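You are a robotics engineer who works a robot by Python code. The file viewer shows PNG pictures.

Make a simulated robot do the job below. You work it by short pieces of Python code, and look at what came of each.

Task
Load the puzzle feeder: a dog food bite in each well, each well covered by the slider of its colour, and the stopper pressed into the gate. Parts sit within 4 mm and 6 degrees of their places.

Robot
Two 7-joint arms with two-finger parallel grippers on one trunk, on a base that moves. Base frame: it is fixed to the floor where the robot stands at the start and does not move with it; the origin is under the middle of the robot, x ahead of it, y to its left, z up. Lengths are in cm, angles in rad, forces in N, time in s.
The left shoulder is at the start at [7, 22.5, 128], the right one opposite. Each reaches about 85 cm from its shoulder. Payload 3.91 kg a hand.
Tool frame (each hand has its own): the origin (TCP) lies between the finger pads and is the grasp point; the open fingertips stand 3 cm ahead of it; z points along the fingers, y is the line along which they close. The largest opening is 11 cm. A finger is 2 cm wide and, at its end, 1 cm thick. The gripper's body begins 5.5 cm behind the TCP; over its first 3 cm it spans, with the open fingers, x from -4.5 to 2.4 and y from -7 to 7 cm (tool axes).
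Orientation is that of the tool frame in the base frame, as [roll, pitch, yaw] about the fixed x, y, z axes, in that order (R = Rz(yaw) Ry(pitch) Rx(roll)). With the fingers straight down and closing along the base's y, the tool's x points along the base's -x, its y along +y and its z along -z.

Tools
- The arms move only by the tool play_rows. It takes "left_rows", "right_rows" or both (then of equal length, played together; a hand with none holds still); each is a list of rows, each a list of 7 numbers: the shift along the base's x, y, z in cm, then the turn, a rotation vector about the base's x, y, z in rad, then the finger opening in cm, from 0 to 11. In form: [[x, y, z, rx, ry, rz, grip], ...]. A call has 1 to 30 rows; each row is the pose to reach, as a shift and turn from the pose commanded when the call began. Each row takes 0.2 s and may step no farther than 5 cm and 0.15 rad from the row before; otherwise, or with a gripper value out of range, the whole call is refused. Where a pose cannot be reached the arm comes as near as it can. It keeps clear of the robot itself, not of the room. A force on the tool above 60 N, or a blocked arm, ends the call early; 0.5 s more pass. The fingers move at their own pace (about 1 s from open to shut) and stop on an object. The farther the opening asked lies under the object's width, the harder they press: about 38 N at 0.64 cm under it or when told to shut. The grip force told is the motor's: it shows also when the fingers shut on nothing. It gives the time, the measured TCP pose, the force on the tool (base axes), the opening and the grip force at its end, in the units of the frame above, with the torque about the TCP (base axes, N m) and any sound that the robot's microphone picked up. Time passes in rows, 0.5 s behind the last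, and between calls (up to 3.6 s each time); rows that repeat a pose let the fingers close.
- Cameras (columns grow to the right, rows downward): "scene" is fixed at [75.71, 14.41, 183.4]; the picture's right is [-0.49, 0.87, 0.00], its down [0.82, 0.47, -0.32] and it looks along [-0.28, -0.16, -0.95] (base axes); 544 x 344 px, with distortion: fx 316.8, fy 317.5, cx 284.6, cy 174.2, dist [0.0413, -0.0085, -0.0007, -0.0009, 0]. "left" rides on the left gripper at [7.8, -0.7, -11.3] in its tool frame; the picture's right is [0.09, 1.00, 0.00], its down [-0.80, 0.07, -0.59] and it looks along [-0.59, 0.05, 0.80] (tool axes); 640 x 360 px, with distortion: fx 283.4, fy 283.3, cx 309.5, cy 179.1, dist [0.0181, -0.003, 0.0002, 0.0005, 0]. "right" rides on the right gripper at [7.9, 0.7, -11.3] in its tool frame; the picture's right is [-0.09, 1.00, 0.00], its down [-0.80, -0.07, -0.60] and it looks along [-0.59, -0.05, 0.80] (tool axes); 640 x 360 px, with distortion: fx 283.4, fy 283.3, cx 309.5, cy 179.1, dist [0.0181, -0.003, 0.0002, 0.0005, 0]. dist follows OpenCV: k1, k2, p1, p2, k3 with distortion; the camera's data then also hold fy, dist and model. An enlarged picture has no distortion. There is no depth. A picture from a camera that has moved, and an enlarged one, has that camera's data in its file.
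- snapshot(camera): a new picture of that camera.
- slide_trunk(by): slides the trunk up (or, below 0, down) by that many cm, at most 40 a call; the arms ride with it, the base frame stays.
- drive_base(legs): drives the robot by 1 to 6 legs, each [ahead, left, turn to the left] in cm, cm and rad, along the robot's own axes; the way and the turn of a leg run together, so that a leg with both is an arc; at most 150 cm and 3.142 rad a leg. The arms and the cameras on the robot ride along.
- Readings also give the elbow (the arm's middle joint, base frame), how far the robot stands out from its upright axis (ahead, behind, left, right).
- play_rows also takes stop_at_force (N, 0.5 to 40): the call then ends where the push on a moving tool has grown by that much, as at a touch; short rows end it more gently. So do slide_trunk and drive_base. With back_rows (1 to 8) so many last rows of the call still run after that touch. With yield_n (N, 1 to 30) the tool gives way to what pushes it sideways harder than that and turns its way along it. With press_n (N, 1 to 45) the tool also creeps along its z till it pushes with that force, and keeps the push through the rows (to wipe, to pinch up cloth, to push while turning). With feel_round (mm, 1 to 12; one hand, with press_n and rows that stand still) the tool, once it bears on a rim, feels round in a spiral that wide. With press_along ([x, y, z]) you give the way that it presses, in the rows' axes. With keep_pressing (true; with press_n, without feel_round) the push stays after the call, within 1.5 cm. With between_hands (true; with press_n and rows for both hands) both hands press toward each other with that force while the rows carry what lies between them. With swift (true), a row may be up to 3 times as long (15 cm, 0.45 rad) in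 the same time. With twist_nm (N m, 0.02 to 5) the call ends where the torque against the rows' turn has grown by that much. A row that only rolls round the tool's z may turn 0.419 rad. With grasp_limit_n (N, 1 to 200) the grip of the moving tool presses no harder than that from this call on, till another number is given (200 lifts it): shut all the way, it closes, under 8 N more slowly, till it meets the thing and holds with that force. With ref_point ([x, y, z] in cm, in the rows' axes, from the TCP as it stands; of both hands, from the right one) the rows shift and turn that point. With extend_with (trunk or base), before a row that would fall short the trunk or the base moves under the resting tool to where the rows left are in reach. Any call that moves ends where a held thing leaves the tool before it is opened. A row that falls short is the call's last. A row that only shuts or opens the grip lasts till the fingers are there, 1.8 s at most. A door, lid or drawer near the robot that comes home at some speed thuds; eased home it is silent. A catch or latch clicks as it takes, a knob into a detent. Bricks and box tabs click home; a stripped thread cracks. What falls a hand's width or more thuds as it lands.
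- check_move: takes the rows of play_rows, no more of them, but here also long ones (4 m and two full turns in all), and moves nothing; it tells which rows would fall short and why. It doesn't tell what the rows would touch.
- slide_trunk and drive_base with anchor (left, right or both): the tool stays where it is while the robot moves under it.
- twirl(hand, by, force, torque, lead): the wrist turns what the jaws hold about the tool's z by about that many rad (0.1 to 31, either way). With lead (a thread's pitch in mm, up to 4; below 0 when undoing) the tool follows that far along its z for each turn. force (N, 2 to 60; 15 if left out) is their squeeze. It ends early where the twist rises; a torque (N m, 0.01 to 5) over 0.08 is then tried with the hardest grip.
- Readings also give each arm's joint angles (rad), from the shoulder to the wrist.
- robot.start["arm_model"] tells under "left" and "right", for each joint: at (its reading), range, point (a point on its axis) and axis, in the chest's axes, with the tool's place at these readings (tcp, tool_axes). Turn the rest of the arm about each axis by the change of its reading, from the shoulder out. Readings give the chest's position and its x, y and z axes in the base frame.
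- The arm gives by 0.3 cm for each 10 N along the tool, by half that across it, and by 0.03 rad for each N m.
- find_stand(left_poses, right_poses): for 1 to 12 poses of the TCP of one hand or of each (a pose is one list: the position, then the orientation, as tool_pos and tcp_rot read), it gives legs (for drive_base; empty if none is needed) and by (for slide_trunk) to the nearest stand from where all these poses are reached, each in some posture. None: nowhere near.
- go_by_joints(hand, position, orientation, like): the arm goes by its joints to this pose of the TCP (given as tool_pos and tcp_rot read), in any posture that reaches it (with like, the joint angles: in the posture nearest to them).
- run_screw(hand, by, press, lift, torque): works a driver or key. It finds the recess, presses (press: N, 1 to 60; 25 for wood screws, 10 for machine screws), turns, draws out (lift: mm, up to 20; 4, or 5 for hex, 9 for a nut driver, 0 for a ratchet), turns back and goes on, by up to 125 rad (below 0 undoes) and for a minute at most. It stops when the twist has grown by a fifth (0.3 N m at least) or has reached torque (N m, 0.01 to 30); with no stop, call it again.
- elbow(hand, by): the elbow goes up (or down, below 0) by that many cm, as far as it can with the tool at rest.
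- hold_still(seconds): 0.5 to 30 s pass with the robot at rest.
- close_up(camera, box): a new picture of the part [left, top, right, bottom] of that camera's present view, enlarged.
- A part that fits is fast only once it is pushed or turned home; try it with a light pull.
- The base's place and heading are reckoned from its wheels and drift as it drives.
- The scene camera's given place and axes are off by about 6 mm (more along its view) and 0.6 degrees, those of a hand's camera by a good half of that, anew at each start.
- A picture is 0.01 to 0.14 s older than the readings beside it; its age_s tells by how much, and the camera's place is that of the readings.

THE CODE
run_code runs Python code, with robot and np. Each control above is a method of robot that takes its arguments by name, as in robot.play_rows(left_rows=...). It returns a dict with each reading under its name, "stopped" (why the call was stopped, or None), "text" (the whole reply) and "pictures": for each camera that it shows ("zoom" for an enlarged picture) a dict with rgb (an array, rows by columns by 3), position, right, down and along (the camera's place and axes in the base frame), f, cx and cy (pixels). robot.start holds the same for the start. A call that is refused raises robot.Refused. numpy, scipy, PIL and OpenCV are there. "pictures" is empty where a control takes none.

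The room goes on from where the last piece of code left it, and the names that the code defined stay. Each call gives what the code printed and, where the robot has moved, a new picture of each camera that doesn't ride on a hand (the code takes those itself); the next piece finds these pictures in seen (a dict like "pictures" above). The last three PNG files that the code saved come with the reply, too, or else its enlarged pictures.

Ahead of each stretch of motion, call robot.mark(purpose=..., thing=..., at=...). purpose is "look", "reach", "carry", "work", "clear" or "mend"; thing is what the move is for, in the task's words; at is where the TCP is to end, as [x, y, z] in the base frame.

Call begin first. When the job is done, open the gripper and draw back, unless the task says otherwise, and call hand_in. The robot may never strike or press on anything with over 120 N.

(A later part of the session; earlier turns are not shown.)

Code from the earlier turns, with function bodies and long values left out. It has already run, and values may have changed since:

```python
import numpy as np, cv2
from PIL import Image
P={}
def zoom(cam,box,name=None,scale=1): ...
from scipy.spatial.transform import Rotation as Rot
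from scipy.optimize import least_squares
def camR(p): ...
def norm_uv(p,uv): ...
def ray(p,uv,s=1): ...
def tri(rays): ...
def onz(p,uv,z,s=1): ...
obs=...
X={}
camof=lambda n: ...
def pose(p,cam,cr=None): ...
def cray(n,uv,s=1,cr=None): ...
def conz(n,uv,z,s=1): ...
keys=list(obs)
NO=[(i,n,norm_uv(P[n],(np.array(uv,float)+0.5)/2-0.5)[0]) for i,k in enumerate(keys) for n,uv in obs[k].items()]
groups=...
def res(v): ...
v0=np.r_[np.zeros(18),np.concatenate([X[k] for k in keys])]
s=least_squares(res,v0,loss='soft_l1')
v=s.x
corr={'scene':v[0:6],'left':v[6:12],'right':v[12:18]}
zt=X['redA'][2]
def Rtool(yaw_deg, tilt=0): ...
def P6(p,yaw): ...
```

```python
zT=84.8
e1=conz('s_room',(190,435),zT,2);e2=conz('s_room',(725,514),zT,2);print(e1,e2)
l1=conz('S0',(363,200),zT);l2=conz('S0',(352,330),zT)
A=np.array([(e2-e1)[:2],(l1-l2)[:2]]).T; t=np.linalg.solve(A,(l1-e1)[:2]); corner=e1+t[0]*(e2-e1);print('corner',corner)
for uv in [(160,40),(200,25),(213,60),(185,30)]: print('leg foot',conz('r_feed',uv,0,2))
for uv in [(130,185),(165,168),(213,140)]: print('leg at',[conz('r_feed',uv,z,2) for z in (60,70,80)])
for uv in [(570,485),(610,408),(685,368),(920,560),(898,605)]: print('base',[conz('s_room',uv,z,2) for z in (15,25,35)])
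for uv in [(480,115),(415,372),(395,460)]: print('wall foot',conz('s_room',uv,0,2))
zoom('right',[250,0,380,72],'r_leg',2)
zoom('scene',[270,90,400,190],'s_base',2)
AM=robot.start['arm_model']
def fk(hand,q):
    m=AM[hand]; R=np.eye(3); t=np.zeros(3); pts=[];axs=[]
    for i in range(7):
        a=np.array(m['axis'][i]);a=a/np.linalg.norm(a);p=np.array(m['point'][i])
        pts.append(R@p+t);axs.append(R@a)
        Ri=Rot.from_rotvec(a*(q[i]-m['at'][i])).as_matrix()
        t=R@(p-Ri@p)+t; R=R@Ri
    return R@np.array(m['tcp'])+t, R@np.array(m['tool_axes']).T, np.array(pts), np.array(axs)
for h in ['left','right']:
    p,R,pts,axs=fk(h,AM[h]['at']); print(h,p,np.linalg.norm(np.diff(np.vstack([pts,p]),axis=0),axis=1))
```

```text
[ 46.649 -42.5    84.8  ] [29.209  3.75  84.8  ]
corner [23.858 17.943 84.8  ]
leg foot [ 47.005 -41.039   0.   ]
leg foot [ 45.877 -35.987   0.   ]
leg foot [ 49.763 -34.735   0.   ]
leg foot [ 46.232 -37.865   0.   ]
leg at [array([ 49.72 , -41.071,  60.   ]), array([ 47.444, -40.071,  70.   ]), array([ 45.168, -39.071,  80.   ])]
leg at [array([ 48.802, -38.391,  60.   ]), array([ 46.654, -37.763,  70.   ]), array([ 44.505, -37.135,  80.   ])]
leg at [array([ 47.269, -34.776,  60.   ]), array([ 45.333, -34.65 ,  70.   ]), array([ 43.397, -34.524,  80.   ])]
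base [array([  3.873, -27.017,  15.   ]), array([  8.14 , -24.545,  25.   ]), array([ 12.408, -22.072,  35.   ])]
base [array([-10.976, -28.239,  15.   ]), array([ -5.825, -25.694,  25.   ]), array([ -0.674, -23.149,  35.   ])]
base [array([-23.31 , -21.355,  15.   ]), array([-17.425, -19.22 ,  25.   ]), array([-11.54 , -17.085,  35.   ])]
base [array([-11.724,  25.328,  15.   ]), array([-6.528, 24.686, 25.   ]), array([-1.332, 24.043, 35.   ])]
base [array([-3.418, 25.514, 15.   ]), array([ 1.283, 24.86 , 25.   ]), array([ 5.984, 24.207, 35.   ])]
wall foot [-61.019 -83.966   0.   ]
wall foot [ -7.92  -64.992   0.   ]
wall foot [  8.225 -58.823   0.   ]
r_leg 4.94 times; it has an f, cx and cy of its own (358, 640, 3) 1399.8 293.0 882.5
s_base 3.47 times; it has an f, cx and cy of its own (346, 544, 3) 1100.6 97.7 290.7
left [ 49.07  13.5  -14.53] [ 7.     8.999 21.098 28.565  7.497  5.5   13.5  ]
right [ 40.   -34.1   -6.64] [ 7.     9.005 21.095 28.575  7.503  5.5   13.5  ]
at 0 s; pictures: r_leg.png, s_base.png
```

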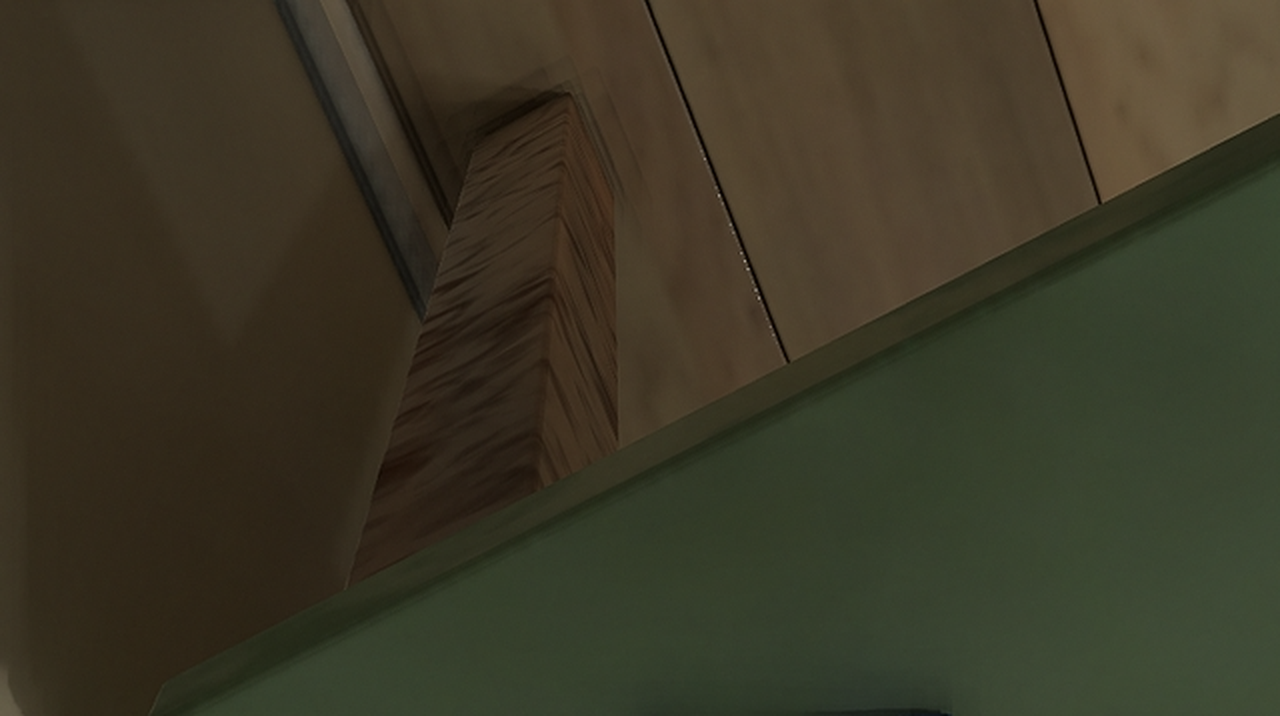

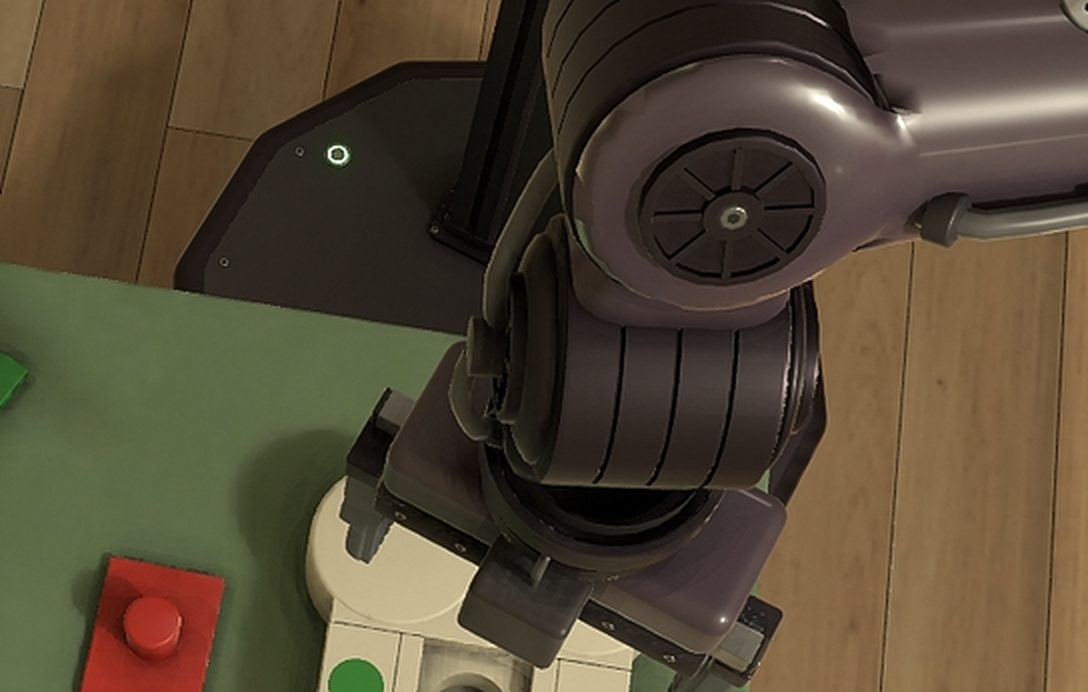

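```python
def ik(hand,p,R,q0,w=0.02,iters=None):
    rng=np.array(AM[hand]['range']); mid=rng.mean(1); half=(rng[:,1]-rng[:,0])/2
    def f(q):
        pp,RR,pts,_=fk(hand,q)
        return np.r_[(pp-p),30*Rot.from_matrix(RR@R.T).as_rotvec(),w*3*((q-mid)/half)**3]
    s=least_squares(f,np.clip(q0,rng[:,0]+1e-3,rng[:,1]-1e-3),bounds=(rng[:,0],rng[:,1]),max_nfev=60)
    pp,RR,pts,_=fk(hand,s.x)
    return s.x,np.linalg.norm(f(s.x)[:6]),pts,np.min(np.minimum(s.x-rng[:,0],rng[:,1]-s.x))
targets=[('bite',[63,-17,88.8],110),('wg',[47,12.9,91.5],110),('wr',[68,20.6,91.5],110),('gate',[62.8,18.7,98],110),('green',[44.9,-16.6,89],174),('green2',[44.9,-16.6,89],-6),('blue',[50.5,-32.2,89],177),('blue2',[50.5,-32.2,89],-3),('red',[50.4,-1.6,89],18.6),('red2',[50.4,-1.6,89],198.6),('yel',[85.5,3.5,89],78),('stop',[82,-18.8,92],119.5)]
wall_p=np.array([46.6,-44.5]);wall_n=np.array([-0.348,0.937])
import time
for (bx,by,hd,cz) in [(6,-6,45,128),(8,-8,40,128),(8,-8,50,128),(8,-8,50,120)]:
    Rb=Rot.from_euler('z',hd,degrees=True).as_matrix(); ob=np.array([bx,by,cz])
    print('stand',bx,by,hd,cz)
    for n,p,yaw in targets:
        q0=np.array(AM['right']['at']); q0[6]-=np.radians(yaw-hd)
        q,e,pts,mg=ik('right',Rb.T@(np.array(p)-ob),Rb.T@Rtool(yaw).as_matrix(),q0)
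        el=Rb@pts[3]+ob
        print('  %-7s e=%.2f mg=%.2f'%(n,e,mg),q.round(2),'elbow',el.round(0),'wall',round(float((el[:2]-wall_p)@wall_n),1))
```

```text
stand 6 -6 45 128
  bite    e=0.00 mg=0.55 [-0.33  1.77 -0.29  1.84 -0.92  0.03  0.72] elbow [ 50. -36. 133.] wall 7.2
  wg      e=2.36 mg=0.00 [-1.15  2.57  0.71  1.98 -0.83  0.09  1.72] elbow [ 54. -11. 137.] wall 28.8
  wr      e=8.24 mg=0.00 [-1.15  2.57  0.58  1.46 -0.7   0.38  1.36] elbow [ 54. -11. 137.] wall 28.6
  gate    e=3.25 mg=0.00 [-1.15  2.57  0.78  1.49 -0.97  0.38  1.34] elbow [ 54. -11. 137.] wall 28.9
  green   e=0.00 mg=0.10 [ 0.23  1.83 -1.04  2.41 -0.8  -0.35 -0.16] elbow [ 47. -38. 134.] wall 5.7
  green2  e=0.00 mg=0.07 [-1.05  1.05  0.61  2.37 -1.4  -0.53  2.81] elbow [ 37. -44. 120.] wall 3.7
  blue    e=0.00 mg=0.35 [ 0.26  2.14 -1.46  2.16 -0.36 -0.   -0.67] elbow [ 42. -38. 142.] wall 7.2
  blue2   e=0.00 mg=0.36 [ 0.62  2.14 -1.65  2.16 -0.56 -0.04  2.38] elbow [ 39. -42. 140.] wall 5.1
  red     e=0.00 mg=0.00 [-1.13  2.16  0.51  2.12 -0.86 -0.12  3.  ] elbow [ 55. -23. 134.] wall 17.4
  red2    e=0.00 mg=0.11 [-1.04  2.28  0.37  2.14 -0.74 -0.07 -0.08] elbow [ 55. -20. 137.] wall 19.9
  yel     e=8.13 mg=0.00 [-1.15  2.57  0.04  1.17 -0.27  0.64  1.86] elbow [ 55. -12. 137.] wall 27.7
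  stop    e=0.00 mg=0.03 [-1.12  2.23  0.    1.08 -0.48  0.72  0.65] elbow [ 56. -22. 134.] wall 18.3
stand 8 -8 40 128
  bite    e=0.00 mg=0.33 [-0.82  2.03  0.09  1.89 -0.75  0.08  0.92] elbow [ 53. -34. 136.] wall 7.3
  wg      e=6.58 mg=0.00 [-1.15  2.57  0.79  2.01 -0.82  0.09  1.69] elbow [ 56. -17. 137.] wall 22.6
  wr      e=12.21 mg=0.00 [-1.15  2.57  0.69  1.55 -0.72  0.3   1.35] elbow [ 56. -17. 137.] wall 22.5
  gate    e=7.52 mg=0.00 [-1.15  2.57  0.87  1.59 -0.95  0.31  1.37] elbow [ 56. -17. 138.] wall 22.7
  green   e=0.00 mg=0.10 [-0.69  1.75 -0.02  2.41 -0.96 -0.4   0.  ] elbow [ 50. -41. 131.] wall 2.5
  green2  e=0.12 mg=0.00 [-0.59  1.19  0.13  2.37 -1.47 -0.57  3.  ] elbow [ 42. -45. 118.] wall 1.0
  blue    e=0.00 mg=0.28 [ 0.39  2.06 -1.37  2.23 -0.57 -0.11 -0.64] elbow [ 42. -45. 140.] wall 1.5
  blue2   e=0.00 mg=0.29 [ 0.62  2.04 -1.52  2.23 -0.67 -0.13  2.45] elbow [ 40. -47. 138.] wall 0.4
  red     e=2.38 mg=0.00 [-1.15  2.32  0.56  2.09 -0.79 -0.05  3.  ] elbow [ 56. -24. 135.] wall 15.6
  red2    e=0.00 mg=0.00 [-1.15  2.47  0.53  2.09 -0.75 -0.05  0.02] elbow [ 56. -20. 136.] wall 19.4
  yel     e=10.02 mg=0.00 [-1.15  2.57  0.26  1.23 -0.44  0.55  1.75] elbow [ 56. -18. 137.] wall 21.8
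  stop    e=0.00 mg=0.00 [-1.15  2.37  0.05  1.14 -0.45  0.7   0.75] elbow [ 56. -24. 135.] wall 16.1
stand 8 -8 50 128
  bite    e=0.00 mg=0.56 [ 0.02  1.84 -0.74  1.96 -0.82  0.01  0.81] elbow [ 53. -35. 135.] wall 6.6
  wg      e=1.53 mg=0.00 [-1.15  2.57  0.69  2.   -0.83  0.07  1.82] elbow [ 57.  -9. 137.] wall 30.1
  wr      e=6.14 mg=0.00 [-1.15  2.57  0.54  1.45 -0.7   0.4   1.43] elbow [ 57.  -9. 137.] wall 29.9
  gate    e=1.27 mg=0.00 [-1.15  2.57  0.75  1.49 -0.99  0.39  1.41] elbow [ 57.  -9. 137.] wall 30.2
  green   e=0.00 mg=0.03 [-0.13  1.95 -0.86  2.49 -0.58 -0.4  -0.06] elbow [ 53. -34. 138.] wall 7.9
  green2  e=0.00 mg=0.03 [-1.12  0.92  0.63  2.44 -1.41 -0.6   2.85] elbow [ 39. -45. 119.] wall 2.7
  blue    e=0.00 mg=0.27 [ 0.25  2.19 -1.61  2.24 -0.22 -0.05 -0.65] elbow [ 46. -37. 143.] wall 7.2
  blue2   e=0.00 mg=0.27 [ 0.29  2.19 -1.63  2.24 -0.25 -0.06  2.47] elbow [ 46. -37. 143.] wall 6.9
  red     e=0.86 mg=0.00 [-1.15  2.01  0.56  2.19 -0.93 -0.19  3.  ] elbow [ 58. -25. 132.] wall 14.6
  red2    e=0.00 mg=0.14 [-1.01  2.24  0.32  2.2  -0.74 -0.13 -0.  ] elbow [ 58. -19. 137.] wall 19.7
  yel     e=5.88 mg=0.00 [-1.15  2.57 -0.07  1.18 -0.18  0.66  1.97] elbow [ 57. -10. 137.] wall 28.8
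  stop    e=0.00 mg=0.23 [-0.92  2.07 -0.05  1.22 -0.64  0.59  0.55] elbow [ 58. -25. 135.] wall 14.7
stand 8 -8 50 120
  bite    e=0.00 mg=0.43 [ 0.21  2.03 -0.76  2.09 -0.9   0.16  0.87] elbow [ 50. -36. 132.] wall 7.0
  wg      e=0.00 mg=0.03 [-1.02  2.54  0.81  2.06 -1.    0.22  1.86] elbow [ 56. -10. 132.] wall 28.7
  wr      e=3.10 mg=0.00 [-1.15  2.57  0.74  1.34 -1.    0.46  1.29] elbow [ 57.  -9. 129.] wall 30.2
  gate    e=0.00 mg=0.00 [-1.09  2.57  0.9   1.42 -1.25  0.45  1.31] elbow [ 56.  -9. 131.] wall 30.0
  green   e=3.24 mg=0.00 [ 1.73  2.04 -2.01  2.51 -1.47 -0.24 -0.12] elbow [ 43. -44. 117.] wall 1.7
  green2  e=3.25 mg=0.00 [ 1.73  2.06 -2.02  2.51 -1.47 -0.24  3.  ] elbow [ 42. -44. 117.] wall 1.6
  blue    e=0.00 mg=0.06 [ 0.54  2.5  -1.59  2.38 -0.54  0.1  -0.72] elbow [ 37. -39. 140.] wall 8.6
  blue2   e=0.00 mg=0.06 [ 0.73  2.51 -1.63  2.37 -0.7   0.07  2.37] elbow [ 34. -42. 137.] wall 6.9
  red     e=1.40 mg=0.00 [-1.15  1.8   0.91  2.3  -1.3  -0.08  3.  ] elbow [ 57. -30. 122.] wall 10.2
  red2    e=0.00 mg=0.17 [-0.67  2.15  0.3   2.34 -0.94  0.03  0.04] elbow [ 56. -24. 132.] wall 15.8
  yel     e=1.63 mg=0.00 [-1.15  2.57  0.02  1.01 -0.36  0.86  1.84] elbow [ 57. -10. 129.] wall 29.0
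  stop    e=0.00 mg=0.48 [-0.61  2.09 -0.16  1.29 -0.86  0.62  0.44] elbow [ 56. -27. 131.] wall 13.5
at 0 s; pictures: none, as the robot has not moved
```

```python
targets=[('bite',[63,-17,88.8],110),('biteup',[63,-17,96],110),('wg',[47,12.9,91.5],110),('wr',[68,20.6,91.5],110),('gate',[62.8,18.7,98],110),('green',[44.9,-16.6,88.7],174),('greenup',[44.9,-16.6,96],174),('blue',[50.5,-32.2,88.7],177),('red2',[50.4,-1.6,88.7],198.6),('yel',[85.5,3.5,88.7],78),('stop',[82,-18.8,92],119.5)]
for (bx,by,hd,cz) in [(0,0,65,128),(2,-2,65,128),(2,-2,75,128),(2,-2,65,123),(2,-2,75,123),(3,-3,70,123)]:
    Rb=Rot.from_euler('z',hd,degrees=True).as_matrix(); ob=np.array([bx,by,cz])
    print('stand',bx,by,hd,cz)
    for n,p,yaw in targets:
        q0=np.array(AM['right']['at']); q0[6]-=np.radians(yaw-hd)
        q,e,pts,mg=ik('right',Rb.T@(np.array(p)-ob),Rb.T@Rtool(yaw).as_matrix(),q0)
        el=Rb@pts[3]+ob
        print('  %-7s e=%.2f mg=%.2f'%(n,e,mg),q.round(2),'elbow',el.round(0),'wall',round(float((el[:2]-wall_p)@wall_n),1))
zoom('scene',[400,0,544,120],'s_left',2)
for uv in [(543,0),(543,343),(450,0),(543,150)]: print(conz('S0',uv,0),conz('S0',uv,113))
```

```text
stand 0 0 65 128
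  bite    e=0.00 mg=0.51 [ 0.1   2.05 -1.46  1.7  -0.22  0.36  0.76] elbow [ 48. -16. 140.] wall 26.3
  biteup  e=0.00 mg=0.34 [ 0.5   2.23 -1.51  1.78 -0.6   0.4   0.57] elbow [ 42. -21. 143.] wall 23.2
  wg      e=0.00 mg=0.35 [-0.56  1.92 -0.02  2.16 -0.9  -0.06  1.45] elbow [ 52.  -9. 136.] wall 31.5
  wr      e=0.00 mg=0.08 [-1.08  2.26  0.18  1.3  -0.64  0.53  1.25] elbow [ 51.   3. 136.] wall 42.9
  gate    e=0.00 mg=0.43 [-0.69  2.14  0.11  1.62 -0.9   0.4   1.21] elbow [ 51.  -3. 139.] wall 37.0
  green   e=0.00 mg=0.27 [-0.19  2.18 -1.58  2.25  0.19 -0.07 -0.35] elbow [ 48. -12. 143.] wall 30.2
  greenup e=0.00 mg=0.10 [-0.29  2.46 -1.61  2.38  0.31  0.09 -0.33] elbow [ 44.  -7. 149.] wall 36.4
  blue    e=0.00 mg=0.48 [ 0.05  2.02 -2.08  1.78  0.41  0.26 -0.5 ] elbow [ 47. -17. 140.] wall 25.7
  red2    e=0.00 mg=0.34 [ 0.34  1.99 -1.25  2.17 -0.63 -0.08 -0.54] elbow [ 47. -18. 138.] wall 24.5
  yel     e=0.00 mg=0.18 [ 0.84  0.89  0.6   0.21 -0.   -1.36 -1.25] elbow [ 51.  -0. 117.] wall 39.8
  stop    e=0.00 mg=0.18 [-0.98  1.77 -0.5   0.71 -0.16  0.97  0.66] elbow [ 52. -11. 129.] wall 29.2
stand 2 -2 65 128
  bite    e=0.00 mg=0.49 [ 0.15  2.08 -1.45  1.79 -0.27  0.29  0.77] elbow [ 49. -19. 141.] wall 23.4
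  biteup  e=0.00 mg=0.31 [ 0.55  2.25 -1.5   1.88 -0.65  0.33  0.6 ] elbow [ 43. -24. 143.] wall 20.2
  wg      e=0.00 mg=0.34 [-0.73  2.03  0.13  2.18 -0.85 -0.05  1.57] elbow [ 54.  -7. 137.] wall 32.3
  wr      e=0.00 mg=0.07 [-1.09  2.29  0.23  1.34 -0.66  0.5   1.29] elbow [ 53.   2. 136.] wall 41.2
  gate    e=0.00 mg=0.39 [-0.73  2.17  0.18  1.65 -0.89  0.39  1.28] elbow [ 53.  -4. 140.] wall 35.6
  green   e=0.00 mg=0.19 [-0.16  2.18 -1.55  2.32  0.14 -0.14 -0.34] elbow [ 49. -14. 143.] wall 27.3
  greenup e=0.00 mg=0.05 [ 0.07  2.5  -1.66  2.47 -0.02  0.03 -0.41] elbow [ 42. -15. 151.] wall 28.9
  blue    e=0.00 mg=0.51 [ 0.03  2.06 -2.05  1.88  0.39  0.2  -0.53] elbow [ 49. -18. 140.] wall 23.6
  red2    e=0.00 mg=0.29 [ 0.34  1.95 -1.2   2.22 -0.69 -0.14 -0.47] elbow [ 50. -20. 137.] wall 21.9
  yel     e=0.00 mg=0.25 [ 0.74  0.91  0.55  0.29 -0.68 -1.34 -0.58] elbow [ 53.  -4. 116.] wall 35.9
  stop    e=0.00 mg=0.60 [-0.55  1.76 -0.61  0.84 -0.59  0.81  0.33] elbow [ 54. -15. 131.] wall 25.4
stand 2 -2 75 128
  bite    e=0.00 mg=0.44 [ 0.39  2.13 -1.89  1.75 -0.13  0.33  0.75] elbow [ 49. -14. 141.] wall 27.4
  biteup  e=0.00 mg=0.25 [ 0.11  2.31 -1.76  1.87  0.03  0.44  0.85] elbow [ 47. -10. 147.] wall 32.1
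  wg      e=0.00 mg=0.26 [ 0.08  1.88 -0.72  2.26 -0.89 -0.12  1.47] elbow [ 54.  -8. 136.] wall 31.6
  wr      e=0.00 mg=0.35 [-0.8   1.98  0.03  1.42 -0.8   0.39  1.15] elbow [ 54.   1. 135.] wall 40.0
  gate    e=0.00 mg=0.55 [-0.24  2.02 -0.33  1.75 -0.92  0.33  1.23] elbow [ 53.  -4. 140.] wall 35.7
  green   e=0.00 mg=0.26 [-0.38  2.07 -1.74  2.25  0.53 -0.13 -0.32] elbow [ 53.  -4. 140.] wall 35.3
  greenup e=0.00 mg=0.12 [-0.46  2.31 -1.84  2.39  0.64  0.03 -0.36] elbow [ 50.   0. 145.] wall 40.6
  blue    e=0.00 mg=0.37 [-0.32  1.75 -2.2   1.72  0.93  0.08 -0.27] elbow [ 54.  -9. 132.] wall 30.4
  red2    e=0.00 mg=0.26 [ 0.25  2.13 -1.45  2.25 -0.36 -0.09 -0.48] elbow [ 50. -12. 142.] wall 29.6
  yel     e=0.00 mg=0.23 [ 1.18  1.2  -2.34  0.32 -0.81  0.94  1.1 ] elbow [ 55.   2. 122.] wall 40.7
  stop    e=0.00 mg=0.80 [ 0.09  1.76 -1.72  0.86  0.1   0.9   0.84] elbow [ 54. -10. 132.] wall 29.9
stand 2 -2 65 123
  bite    e=0.00 mg=0.36 [ 0.44  2.2  -1.51  1.86 -0.52  0.32  0.65] elbow [ 45. -22. 138.] wall 21.2
  biteup  e=0.00 mg=0.22 [ 0.72  2.35 -1.43  1.9  -0.89  0.36  0.51] elbow [ 40. -27. 138.] wall 18.8
  wg      e=0.00 mg=0.26 [-0.46  2.03  0.03  2.25 -0.97  0.05  1.6 ] elbow [ 53. -10. 134.] wall 30.2
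  wr      e=0.00 mg=0.22 [-0.93  2.26  0.22  1.39 -0.81  0.52  1.23] elbow [ 53.  -0. 133.] wall 39.5
  gate    e=0.00 mg=0.37 [-0.58  2.2   0.13  1.68 -0.98  0.46  1.26] elbow [ 52.  -5. 137.] wall 34.8
  green   e=0.00 mg=0.09 [ 0.3   2.42 -1.75  2.43 -0.18 -0.03 -0.46] elbow [ 42. -21. 143.] wall 24.2
  greenup e=2.51 mg=0.00 [-0.62  2.57 -1.62  2.48  0.67  0.1  -0.31] elbow [ 47.  -1. 143.] wall 40.8
  blue    e=0.00 mg=0.37 [-0.09  2.19 -2.01  1.96  0.45  0.27 -0.53] elbow [ 48. -16. 139.] wall 26.2
  red2    e=0.00 mg=0.20 [ 0.54  2.07 -1.22  2.31 -0.83 -0.05 -0.45] elbow [ 47. -22. 134.] wall 20.4
  yel     e=1.35 mg=0.00 [-1.15  2.16 -0.24  0.87 -0.17  0.91  1.78] elbow [ 54.  -2. 128.] wall 37.1
  stop    e=0.00 mg=0.61 [-0.2   1.8  -0.78  0.85 -0.86  0.78  0.13] elbow [ 53. -16. 128.] wall 24.7
stand 2 -2 75 123
  bite    e=0.00 mg=0.30 [ 0.29  2.27 -1.8   1.84 -0.12  0.4   0.77] elbow [ 47. -13. 140.] wall 29.2
  biteup  e=0.00 mg=0.09 [ 0.24  2.47 -1.73  1.91 -0.17  0.53  0.75] elbow [ 43. -12. 145.] wall 31.4
  wg      e=0.00 mg=0.17 [ 0.23  2.01 -0.73  2.34 -0.95  0.01  1.52] elbow [ 52. -10. 135.] wall 30.7
  wr      e=0.00 mg=0.54 [-0.56  2.03 -0.11  1.49 -0.87  0.44  1.15] elbow [ 54.  -0. 133.] wall 39.0
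  gate    e=0.00 mg=0.45 [-0.11  2.11 -0.38  1.78 -0.97  0.43  1.23] elbow [ 51.  -5. 138.] wall 35.4
  green   e=0.00 mg=0.16 [-0.44  2.23 -1.8   2.35  0.61 -0.03 -0.35] elbow [ 51.  -1. 139.] wall 38.8
  greenup e=0.00 mg=0.06 [-0.67  2.44 -1.89  2.45  0.86  0.16 -0.35] elbow [ 49.   5. 141.] wall 46.1
  blue    e=0.00 mg=0.12 [ 0.05  2.01 -2.45  1.83  0.75  0.26 -0.43] elbow [ 51. -11. 135.] wall 29.9
  red2    e=0.00 mg=0.17 [ 0.59  2.3  -1.53  2.34 -0.62 -0.02 -0.54] elbow [ 46. -18. 138.] wall 25.6
  yel     e=0.00 mg=0.17 [ 1.41  1.23 -2.4   0.33 -1.06  0.87  0.88] elbow [ 55.   2. 120.] wall 40.5
  stop    e=0.00 mg=0.70 [ 0.47  1.87 -1.69  0.87 -0.6   0.89  0.27] elbow [ 53. -12. 129.] wall 28.0
stand 3 -3 70 123
  bite    e=0.00 mg=0.30 [ 0.08  2.27 -1.56  1.91 -0.1   0.36  0.84] elbow [ 49. -14. 141.] wall 27.7
  biteup  e=0.00 mg=0.11 [ 0.77  2.45 -1.55  1.94 -0.85  0.36  0.51] elbow [ 40. -26. 139.] wall 19.6
  wg      e=0.00 mg=0.21 [-0.22  1.98 -0.21  2.31 -0.98  0.02  1.61] elbow [ 54. -10. 134.] wall 29.9
  wr      e=0.00 mg=0.34 [-0.81  2.12  0.16  1.45 -0.88  0.45  1.19] elbow [ 55.  -1. 133.] wall 37.9
  gate    e=0.00 mg=0.43 [-0.39  2.14 -0.05  1.75 -0.99  0.43  1.28] elbow [ 53.  -6. 137.] wall 34.2
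  green   e=0.00 mg=0.08 [-0.32  2.34 -1.68  2.44  0.39 -0.06 -0.35] elbow [ 50.  -7. 142.] wall 34.1
  greenup e=0.17 mg=0.00 [-1.15  2.54 -1.64  2.51  1.19  0.07 -0.24] elbow [ 51.   9. 133.] wall 48.8
  blue    e=0.00 mg=0.38 [-0.05  2.13 -2.19  1.96  0.58  0.24 -0.51] elbow [ 51. -14. 138.] wall 27.2
  red2    e=0.00 mg=0.15 [ 0.63  2.16 -1.39  2.36 -0.79 -0.07 -0.46] elbow [ 48. -22. 135.] wall 21.1
  yel     e=0.00 mg=0.03 [-1.12  2.06 -0.24  0.84 -0.27  0.92  1.69] elbow [ 56.  -1. 127.] wall 37.1
  stop    e=0.00 mg=0.46 [ 0.54  1.8  -1.38  0.86 -1.01  0.67 -0.01] elbow [ 53. -17. 128.] wall 23.6
s_left 2.92 times; it has an f, cx and cy of its own (346, 544, 3) 925.7 -265.1 499.6
[-185.65    81.666    0.   ] [-24.386  40.222 113.   ]
[ 35.142 143.719   0.   ] [ 60.111  63.97  113.   ]
[-153.932   23.664    0.   ] [-12.247  18.025 113.   ]
[-70.343 115.179  -0.   ] [ 19.742  53.048 113.   ]
at 0 s; pictures: s_left.png
```

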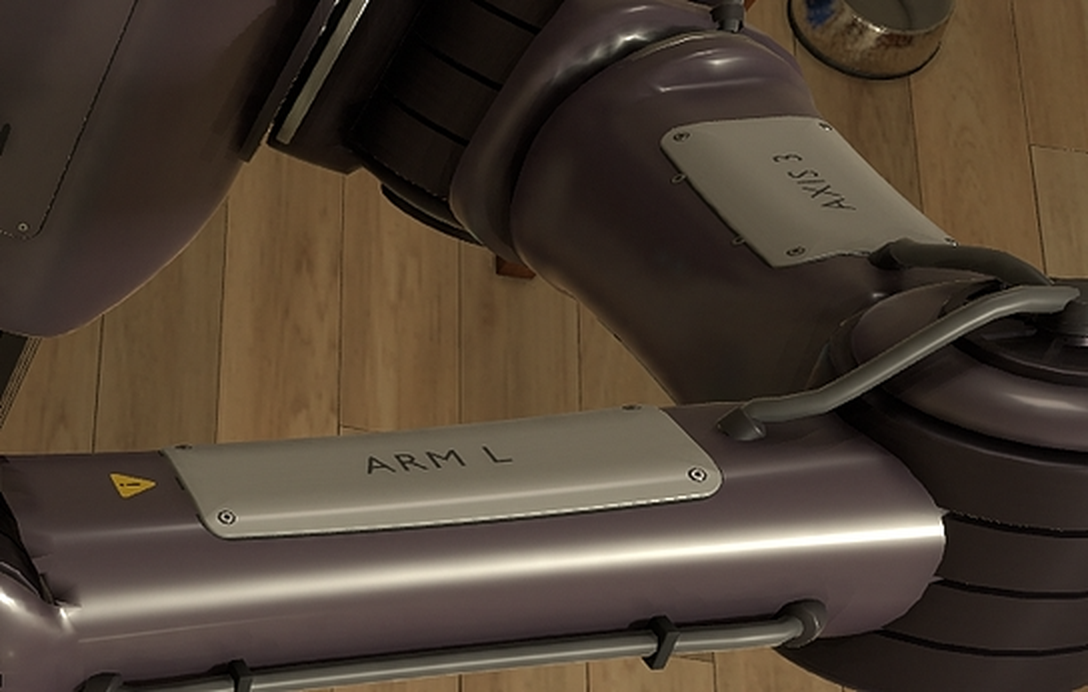

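```python
tg=[('yel',[85.5,3.5,88.7],78),('yelup',[85.5,3.5,95],78),('green',[44.9,-16.6,88.7],174),('greenup',[44.9,-16.6,95],174),('blue',[50.5,-32.2,88.7],177),('wg',[47,12.9,95],110),('wr',[68,20.6,95],110)]
for (bx,by,hd,cz) in [(3,-3,72,128),(4,-4,72,128),(4,-4,78,128),(5,-5,75,128),(6,-7,75,128)]:
    Rb=Rot.from_euler('z',hd,degrees=True).as_matrix(); ob=np.array([bx,by,cz])
    print('stand',bx,by,hd,cz,'leg',np.hypot(27.4-bx,12.8-by).round(1))
    for n,p,yaw in tg:
        q0=np.array([-0.5,1.9,-0.8,1.0,-0.2,0.8,1.6]) if 'yel' in n else np.array(AM['right']['at'])
        if 'yel' not in n: q0[6]-=np.radians(yaw-hd)
        q,e,pts,mg=ik('right',Rb.T@(np.array(p)-ob),Rb.T@Rtool(yaw).as_matrix(),q0)
        el=Rb@pts[3]+ob
        print('  %-7s e=%.2f mg=%.2f'%(n,e,mg),q.round(2),'elbow',el.round(0),'wall',round(float((el[:2]-wall_p)@wall_n),1))
```

```text
stand 3 -3 72 128 leg 29.1
  yel     e=1.75 mg=0.00 [-1.15  1.98 -0.22  0.9  -0.22  0.8   1.7 ] elbow [ 56.  -2. 131.] wall 36.9
  yelup   e=0.00 mg=0.16 [-1.    2.01 -0.31  0.87 -0.35  0.92  1.61] elbow [ 56.  -1. 133.] wall 37.1
  green   e=0.00 mg=0.20 [-0.32  2.12 -1.66  2.32  0.4  -0.17 -0.33] elbow [ 53.  -8. 141.] wall 32.0
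  greenup e=0.00 mg=0.07 [-0.44  2.35 -1.71  2.44  0.54 -0.03 -0.35] elbow [ 50.  -3. 146.] wall 37.5
  blue    e=0.00 mg=0.36 [-0.13  1.89 -2.2   1.84  0.72  0.12 -0.4 ] elbow [ 54. -13. 136.] wall 27.1
  wg      e=0.00 mg=0.21 [-0.14  1.94 -0.35  2.3  -0.96 -0.03  1.58] elbow [ 54.  -9. 138.] wall 30.3
  wr      e=0.00 mg=0.34 [-0.82  2.03  0.19  1.45 -0.93  0.39  1.15] elbow [ 55.  -1. 136.] wall 37.5
stand 4 -4 72 128 leg 28.8
  yel     e=1.28 mg=0.00 [-1.15  2.   -0.21  0.92 -0.23  0.79  1.72] elbow [ 57.  -2. 131.] wall 36.1
  yelup   e=0.00 mg=0.21 [-0.94  2.01 -0.29  0.92 -0.45  0.87  1.56] elbow [ 57.  -3. 134.] wall 35.7
  green   e=0.00 mg=0.16 [-0.31  2.12 -1.65  2.35  0.38 -0.21 -0.33] elbow [ 54.  -9. 141.] wall 30.6
  greenup e=0.00 mg=0.03 [-0.44  2.36 -1.69  2.49  0.52 -0.07 -0.35] elbow [ 51.  -4. 146.] wall 36.5
  blue    e=0.00 mg=0.53 [-0.35  1.87 -2.03  1.88  0.79  0.07 -0.38] elbow [ 56. -12. 135.] wall 27.1
  wg      e=0.00 mg=0.21 [-0.27  1.94 -0.22  2.3  -0.97 -0.04  1.64] elbow [ 55.  -9. 138.] wall 30.1
  wr      e=0.00 mg=0.32 [-0.83  2.05  0.2   1.47 -0.91  0.39  1.19] elbow [ 56.  -2. 136.] wall 36.9
stand 4 -4 78 128 leg 28.8
  yel     e=0.09 mg=0.00 [-1.15  1.87 -0.27  0.84 -0.2   0.85  1.71] elbow [ 57.  -0. 130.] wall 37.8
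  yelup   e=0.00 mg=0.49 [-0.67  1.87 -0.49  0.9  -0.59  0.84  1.4 ] elbow [ 57.  -2. 133.] wall 36.2
  green   e=0.00 mg=0.21 [-0.4   2.03 -1.77  2.31  0.58 -0.19 -0.33] elbow [ 55.  -4. 139.] wall 34.8
  greenup e=0.00 mg=0.08 [-0.51  2.23 -1.84  2.43  0.71 -0.06 -0.37] elbow [ 53.   0. 143.] wall 39.5
  blue    e=0.00 mg=0.44 [-0.58  1.68 -2.04  1.77  1.03 -0.01 -0.27] elbow [ 57.  -8. 130.] wall 30.3
  wg      e=0.00 mg=0.16 [ 0.19  1.97 -0.73  2.35 -0.93 -0.06  1.59] elbow [ 55.  -9. 139.] wall 30.7
  wr      e=0.00 mg=0.59 [-0.51  1.97 -0.16  1.53 -0.88  0.38  1.18] elbow [ 56.  -1. 137.] wall 37.6
stand 5 -5 75 128 leg 28.6
  yel     e=0.20 mg=0.00 [-1.15  1.95 -0.23  0.9  -0.23  0.81  1.72] elbow [ 58.  -2. 131.] wall 36.2
  yelup   e=0.00 mg=0.38 [-0.77  1.94 -0.35  0.96 -0.61  0.8   1.43] elbow [ 58.  -4. 134.] wall 34.3
  green   e=0.00 mg=0.15 [-0.35  2.08 -1.69  2.37  0.47 -0.24 -0.34] elbow [ 56.  -7. 140.] wall 31.5
  greenup e=0.00 mg=0.01 [-0.49  2.31 -1.75  2.5   0.61 -0.09 -0.37] elbow [ 53.  -2. 145.] wall 37.2
  blue    e=0.00 mg=0.56 [-0.5   1.79 -1.99  1.88  0.91  0.01 -0.35] elbow [ 57. -11. 133.] wall 28.0
  wg      e=0.00 mg=0.18 [-0.14  1.92 -0.34  2.33 -0.98 -0.06  1.67] elbow [ 57.  -9. 137.] wall 30.0
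  wr      e=0.00 mg=0.41 [-0.74  1.96  0.17  1.5  -0.98  0.33  1.17] elbow [ 57.  -3. 135.] wall 35.5
stand 6 -7 75 128 leg 29.2
  yel     e=0.00 mg=0.00 [-1.15  1.98 -0.21  0.93 -0.26  0.79  1.74] elbow [ 59.  -3. 131.] wall 34.8
  yelup   e=0.00 mg=0.38 [-0.77  1.96 -0.31  1.   -0.63  0.77  1.46] elbow [ 59.  -5. 135.] wall 32.6
  green   e=0.00 mg=0.10 [-0.32  2.09 -1.64  2.42  0.4  -0.29 -0.31] elbow [ 56. -10. 141.] wall 29.2
  greenup e=0.68 mg=0.00 [-1.15  2.35 -1.38  2.51  1.03 -0.19 -0.23] elbow [ 56.   5. 136.] wall 43.3
  blue    e=0.00 mg=0.55 [-0.48  1.84 -1.97  1.97  0.86 -0.02 -0.39] elbow [ 58. -12. 134.] wall 26.3
  wg      e=0.00 mg=0.20 [-0.38  1.95 -0.09  2.31 -0.97 -0.04  1.74] elbow [ 58.  -8. 138.] wall 30.3
  wr      e=0.00 mg=0.37 [-0.78  2.1   0.1   1.51 -0.84  0.41  1.3 ] elbow [ 57.  -2. 138.] wall 36.5
at 0 s; pictures: none, as the robot has not moved
```

```python
robot.mark(purpose='reach',thing='dog food bite',at=[46.2,28.4,121])
r=robot.drive_base(legs=[[0.56,-4.54,np.radians(76)]])
print(r['text'])
last=r
def snap(name,cam='right',save=True):
    r=robot.snapshot(camera=cam); p=r['pictures'][cam]; P[name]=p
    if save: Image.fromarray(p['rgb']).save(name+'.png')
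    return p
snap('R1')
```

```text
t: 3.8
left_tool_pos: [1.56, 48.6, 113.06]
left_tcp_rot: [3.139, -0.001, -1.8]
left_ft_force: [-0.2, 0.0, 0.1]
left_torque: [0.01, 0.0, -0.02]
left_grip_width: 10.99
left_grip_force: 0.1
left_joint angles: [2.094, 0.513, -1.913, 1.658, -1.463, 0.442, 2.662]
left_elbow: [-24.77, 35.24, 140.6]
right_tool_pos: [45.88, 28.87, 120.91]
right_tcp_rot: [3.14, -0.002, -1.801]
right_ft_force: [-0.3, 0.1, 0.0]
right_torque: [0.03, 0.0, 0.0]
right_grip_width: 10.99
right_grip_force: 0.0
right_joint angles: [-0.171, 2.314, 0.401, 1.957, -1.388, 0.728, 2.248]
right_elbow: [48.57, -0.86, 148.09]
trunk travel left (down, up): [-77.5, 16.5]
robot x, y, heading: [3.06, -2.6, 1.339]
stands out: [55.0, 26.5, 42.9, 52.3]
chest position: [3.29, -2.59, 127.95]
chest axes: [[0.2282, 0.9736, -0.0036], [-0.9736, 0.2282, 0.0012], [0.002, 0.0033, 1.0]]
at 4 s; pictures: scene, R1.png
```

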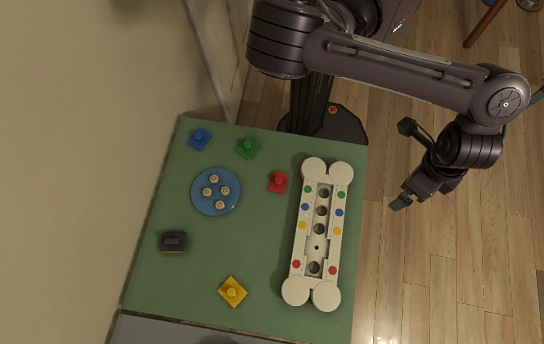

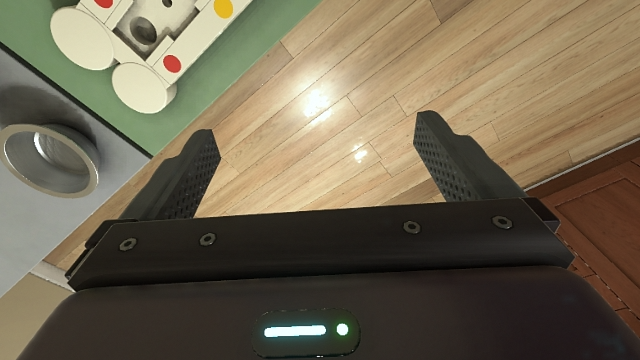

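```python
zoom('scene',[270,150,370,235],'s_f1');zoom('scene',[265,230,365,315],'s_f2')
zoom('right',[40,0,260,123],'r_1')
from scipy.interpolate import CubicSpline, PchipInterpolator
def cur():
    return np.array(last['right_tool_pos'],float), Rot.from_euler('xyz',last['right_tcp_rot'])
def yaw_of(R):
    y=R.as_matrix()[:,1]; a=np.degrees(np.arctan2(y[1],y[0]))-90
    return (a+60)%360-60
def mkrows(wps,vmax=3.5,wmax=0.12,ease=True,n=None,base=None):
    # wps: list of (pos, yaw_deg or Rotation, grip); smooth path through them
    p0,R0=base or cur(); g0=GRIP[0]
    pts=[np.r_[0,0,0,0,0,0,g0]]
    for p,y,g in wps:
        R=y if isinstance(y,Rot) else Rtool(y)
        pts.append(np.r_[np.array(p,float)-p0,(R*R0.inv()).as_rotvec(),g])
    pts=np.array(pts)
    d=np.maximum(np.linalg.norm(np.diff(pts[:,:3],axis=0),axis=1)/vmax,np.linalg.norm(np.diff(pts[:,3:6],axis=0),axis=1)/wmax)
    d=np.maximum(d,0.05); s=np.r_[0,np.cumsum(d)]
    f=PchipInterpolator(s,pts)
    N=n or max(2,int(np.ceil(s[-1]*(1.25 if ease else 1))))
    while True:
        t=np.arange(1,N+1)/N
        u=(0.5*t+0.5*(3*t**2-2*t**3)) if ease else t
        rows=f(u*s[-1]); dd=np.diff(np.vstack([pts[0],rows]),axis=0)
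        if np.linalg.norm(dd[:,:3],axis=1).max()<4.8 and np.linalg.norm(dd[:,3:6],axis=1).max()<0.145: break
        N+=1
    rows[:,6]=np.clip(rows[:,6],0,11)
    return rows.tolist()
GRIP=[11.0]
def show(r):
    p,R=cur(); z=R.as_matrix()[:,2]
    print('t',r['t'],'pos',p,'yaw %.2f'%yaw_of(R),'tilt',np.degrees(z[:2]).round(2),'F',r['right_ft_force'],'T',r['right_torque'],'w',r['right_grip_width'],'gf',r['right_grip_force'],'stop',r['stopped'])
    print('   q',r['right_joint angles'],'elbow',r['right_elbow'],'chest',r['chest position'])
    known=('t:','left_','right_','trunk travel','robot x','stands out','chest ')
    for l in r['text'].split('\n'):
        if not l.startswith(known): print('   >',l)
def play(rows,**kw):
    global last
    r=robot.play_rows(right_rows=rows,**kw); last=r; GRIP[0]=rows[-1][6]; show(r); return r
def go(wps,check=True,hold=0,**kw):
    mk={k:kw.pop(k) for k in ['vmax','wmax','ease','n'] if k in kw}
    rows=mkrows(wps,**mk); rows+= [rows[-1]]*hold
    if check:
        c=robot.check_move(right_rows=rows); print('check:',c['text'][:400])
    return rows,kw
rows,_=go([([55,6,108.5],110,6.0)])
print(len(rows))
```

```text
s_f1 4.08 times; it has an f, cx and cy of its own (346, 544, 3) 1292.9 127.8 98.3
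s_f2 4.11 times; it has an f, cx and cy of its own (346, 544, 3) 1303.0 147.2 -228.3
r_1 2.92 times; it has an f, cx and cy of its own (358, 640, 3) 828.9 781.1 520.4
check: every row is in reach
10
at 4 s; pictures: scene, s_f1.png, s_f2.png, r_1.png
```

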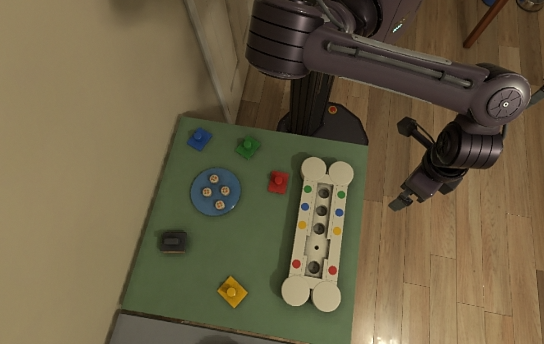

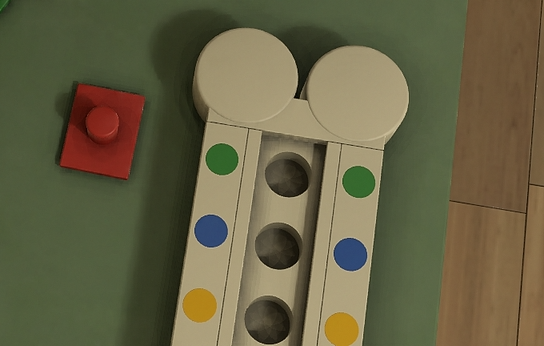

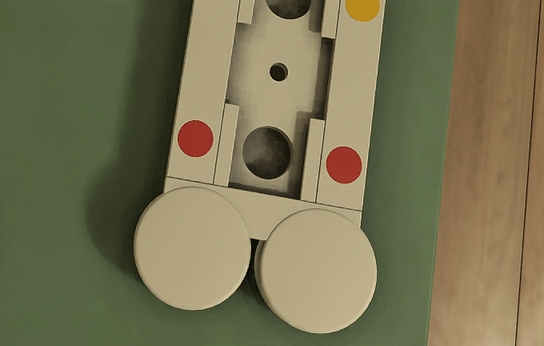

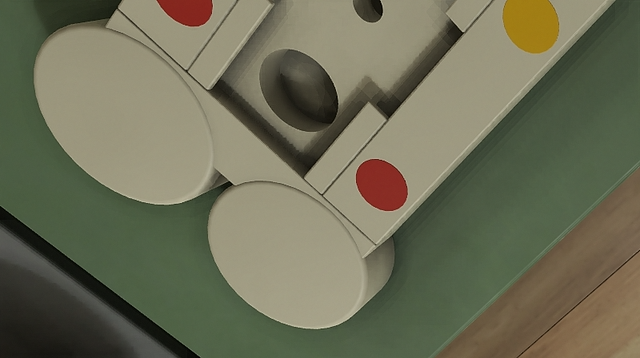

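```python
robot.mark(purpose='reach',thing='dog food bite',at=[66.1,-13.4,89.2])
rows=mkrows([([56,5,108.5],110,11.0)])
play(rows)
snap('R2')
zoom('right',[200,80,420,204],'r_2',2)
```

```text
t 7.0 pos [ 55.73   5.   108.57] yaw 109.76 tilt [-0.4   0.16] F [-0.2, -0.2, -0.1] T [-0.02, -0.03, -0.04] w 10.99 gf 0.2 stop None
   q [0.792, 2.435, -1.007, 2.3, -1.162, 0.407, 1.114] elbow [43.45, -20.3, 144.28] chest [3.29, -2.73, 128.12]
   > right joints allow a turn about the tool's z of: [1.92, -4.189]
r_2 2.89 times; it has an f, cx and cy of its own (358, 640, 3) 820.1 318.7 286.1
at 7 s; pictures: scene, R2.png, r_2.png
```

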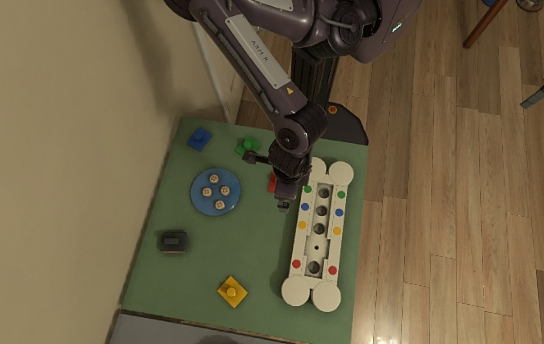

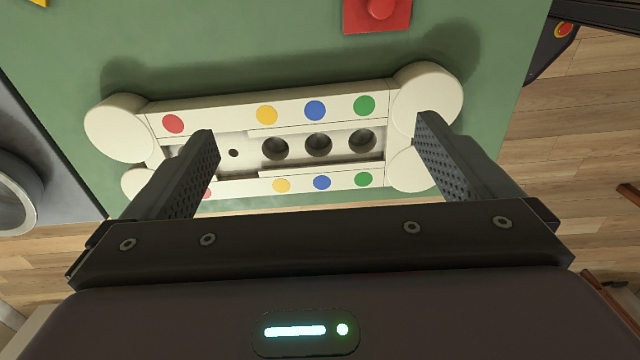

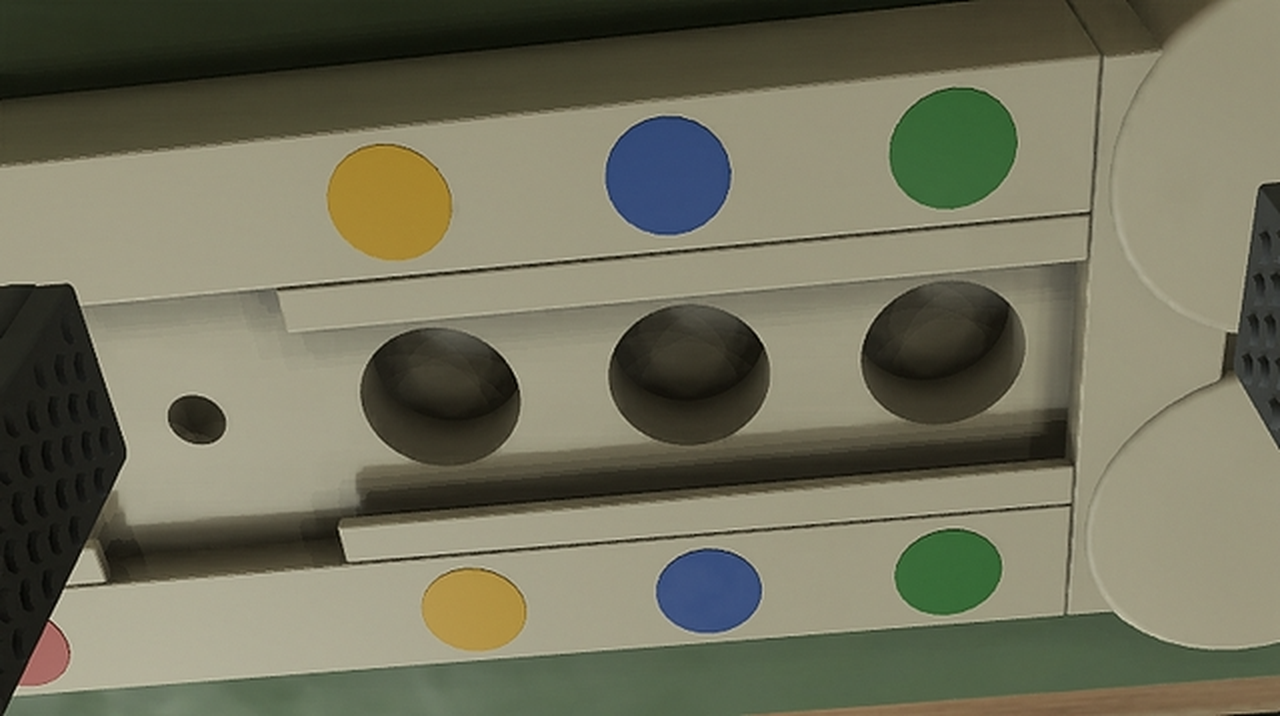

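```python
zoom('right',[320,0,440,68],'r_2b',2)
zoom('right',[130,90,250,158],'r_2c',2)
OLD={'S0','L0','R0','l_top','l_gate','l_parts','r_parts','r_feed','r_leg'}
OB={k:{n:(uv,2) for n,uv in o.items()} for k,o in obs.items()}
def add(n,s,**pts):
    for k,uv in pts.items(): OB.setdefault(k,{})[n]=(uv,s)
add('r_2',2,yL=(390,202),bL=(668,175),gL=(953,148),yR=(474,609),bR=(709,590),gR=(948,571),hole=(197,419),wy=(440,396),wb=(689,374),wg=(943,352),g1=(278,290),g2=(346,562),g3=(106,583))
add('r_1',1,rR=(382,184.5),yR=(531,25),wr=(299,90),g3=(388,120))
add('s_top',2,yR=(701,608),wy=(536,586))
odo=np.zeros(3)
def pose2(n,cr=None,od=None):
    cr=cr or corr; od=odo if od is None else od
    o,R=pose(P[n],camof(n),cr)
    if n in OLD or camof(n)=='scene':
        Rz=Rot.from_euler('z',od[2]).as_matrix(); o=Rz@o+[od[0],od[1],0]; R=Rz@R
    return o,R
def cray(n,uv,s=1):
    o,R=pose2(n); m=norm_uv(P[n],(np.array(uv,float)+0.5)/s-0.5)[0]
    d=R@np.array([m[0],m[1],1.]); return o,d/np.linalg.norm(d)
def proj(n,x,s=1):
    p=P[n];o,R=pose2(n); q=(np.array(x,float).reshape(-1,3)-o)@R
    K=np.array([[p['f'],0,p['cx']],[0,p.get('fy',p['f']),p['cy']],[0,0,1]])
    uv=cv2.projectPoints(q,np.zeros(3),np.zeros(3),K,np.array(p.get('dist',np.zeros(5)),float))[0].reshape(-1,2)
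    return (uv+0.5)*s-0.5
groups=[['gL','bL','yL','rL','gR','bR','yR','rR','g1','g2','g3','g4'],['hole','wr','wg','wb','wy'],[a+b for a in ['red','gr','bl'] for b in 'ABCD'],['redK','grK','blK'],['b1','b2','b3','b4']]
def BA(verbose=True):
    global corr,odo
    keys=[k for k in OB if len(OB[k])>=2]
    for k in keys:
        if k not in X: X[k]=tri([cray(n,uv,s) for n,(uv,s) in OB[k].items()])[0]
    NO=[(i,n,norm_uv(P[n],(np.array(uv,float)+0.5)/s-0.5)[0]) for i,k in enumerate(keys) for n,(uv,s) in OB[k].items()]
    names=sorted(set(o[1] for o in NO)); idx={n:[j for j,o in enumerate(NO) if o[1]==n] for n in names}
    I=np.array([o[0] for o in NO]);M=np.array([o[2] for o in NO])
    G=[[keys.index(k) for k in g if k in keys] for g in groups]
    def res(v,ret=False):
        cr={'scene':v[0:6],'left':v[6:12],'right':v[12:18]}; od=v[18:21]
        Xs=v[21:].reshape(-1,3); r=np.zeros((len(NO),2))
        for n in names:
            o,R=pose2(n,cr,od); q=(Xs[I[idx[n]]]-o)@R
            r[idx[n]]=(q[:,:2]/q[:,2:]-M[idx[n]])*min(P[n]['f'],900)/0.8
        if ret: return r
        pr=[v[0:3]/[0.4,0.4,0.7],v[3:6]/0.007,v[6:9]/0.25,v[9:12]/0.004,v[12:15]/0.25,v[15:18]/0.004,od/[0.7,0.7,0.02]]
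        for g in G:
            if len(g)>1: z=Xs[g,2]; pr.append((z-z.mean())/0.03)
        return np.concatenate([r.ravel()]+pr)
    v0=np.r_[corr['scene'],corr['left'],corr['right'],odo,np.concatenate([X[k] for k in keys])]
    s=least_squares(res,v0,loss='soft_l1',x_scale='jac'); v=s.x
    corr={'scene':v[0:6],'left':v[6:12],'right':v[12:18]}; odo=v[18:21]
    for i,k in enumerate(keys): X[k]=v[21+3*i:24+3*i]
    r=res(v,True)
    print('cost',s.cost,'corr',corr,'odo',odo)
    print('rms',{n:round(float(np.sqrt((r[idx[n]]**2).mean())),2) for n in names})
    for j,o in enumerate(NO):
        if np.abs(r[j]).max()>3: print('  big',keys[o[0]],o[1],r[j])
    if verbose:
        for k in keys: print(k,X[k])
BA()
```

```text
r_2b 5.30 times; it has an f, cx and cy of its own (358, 640, 3) 1502.4 -51.3 943.8
r_2c 5.28 times; it has an f, cx and cy of its own (358, 640, 3) 1495.1 947.4 469.2
cost 22.10319920415637 corr {'scene': array([ 0.124,  0.033,  0.25 , -0.003,  0.004, -0.005]), 'left': array([ 0.058, -0.012, -0.359, -0.   ,  0.002,  0.003]), 'right': array([-0.253,  0.07 ,  0.371,  0.001, -0.005,  0.002])} odo [0.125 0.04  0.004]
rms {'l_gate': 0.26, 'l_parts': 0.4, 'l_top': 0.23, 'r_1': 0.9, 'r_2': 0.42, 'r_feed': 0.54, 'r_parts': 0.19, 's_gate': 0.42, 's_parts': 0.61, 's_top': 0.3}
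gL [48.885  8.195 88.811]
bL [54.156 10.149 88.804]
yL [59.432 12.103 88.804]
rL [69.935 16.    88.799]
gR [45.249 17.989 88.806]
bR [50.521 19.935 88.806]
rR [66.301 25.77  88.802]
hole [62.889 18.954 87.698]
wr [68.109 20.871 87.7  ]
wg [47.047 13.095 87.686]
wb [52.323 15.038 87.683]
g1 [61.382 14.671 88.794]
g2 [58.973 21.258 88.813]
g3 [64.335 23.295 88.803]
g4 [66.758 16.668 88.793]
redA [48.102 -5.031 85.285]
redB [46.39   0.159 85.277]
redC [52.951  2.314 85.289]
redD [54.633 -2.806 85.283]
redK [50.499 -1.357 87.551]
grA [ 41.352 -18.818  85.281]
grB [ 41.872 -13.42   85.286]
grC [ 48.719 -14.069  85.294]
grD [ 48.217 -19.412  85.291]
grK [ 45.06 -16.41  87.54]
blA [ 47.182 -34.532  85.288]
blB [ 47.34  -29.174  85.286]
blC [ 54.235 -29.407  85.293]
blD [ 54.003 -34.812  85.289]
blK [ 50.69  -32.013  87.538]
b1 [ 60.179 -19.367  86.927]
b2 [ 61.619 -14.217  86.919]
b3 [ 64.898 -18.86   86.915]
b4 [ 66.317 -13.124  86.917]
yR [55.828 21.943 88.8  ]
wy [57.629 16.983 87.692]
at 7 s; pictures: r_2b.png, r_2c.png
```

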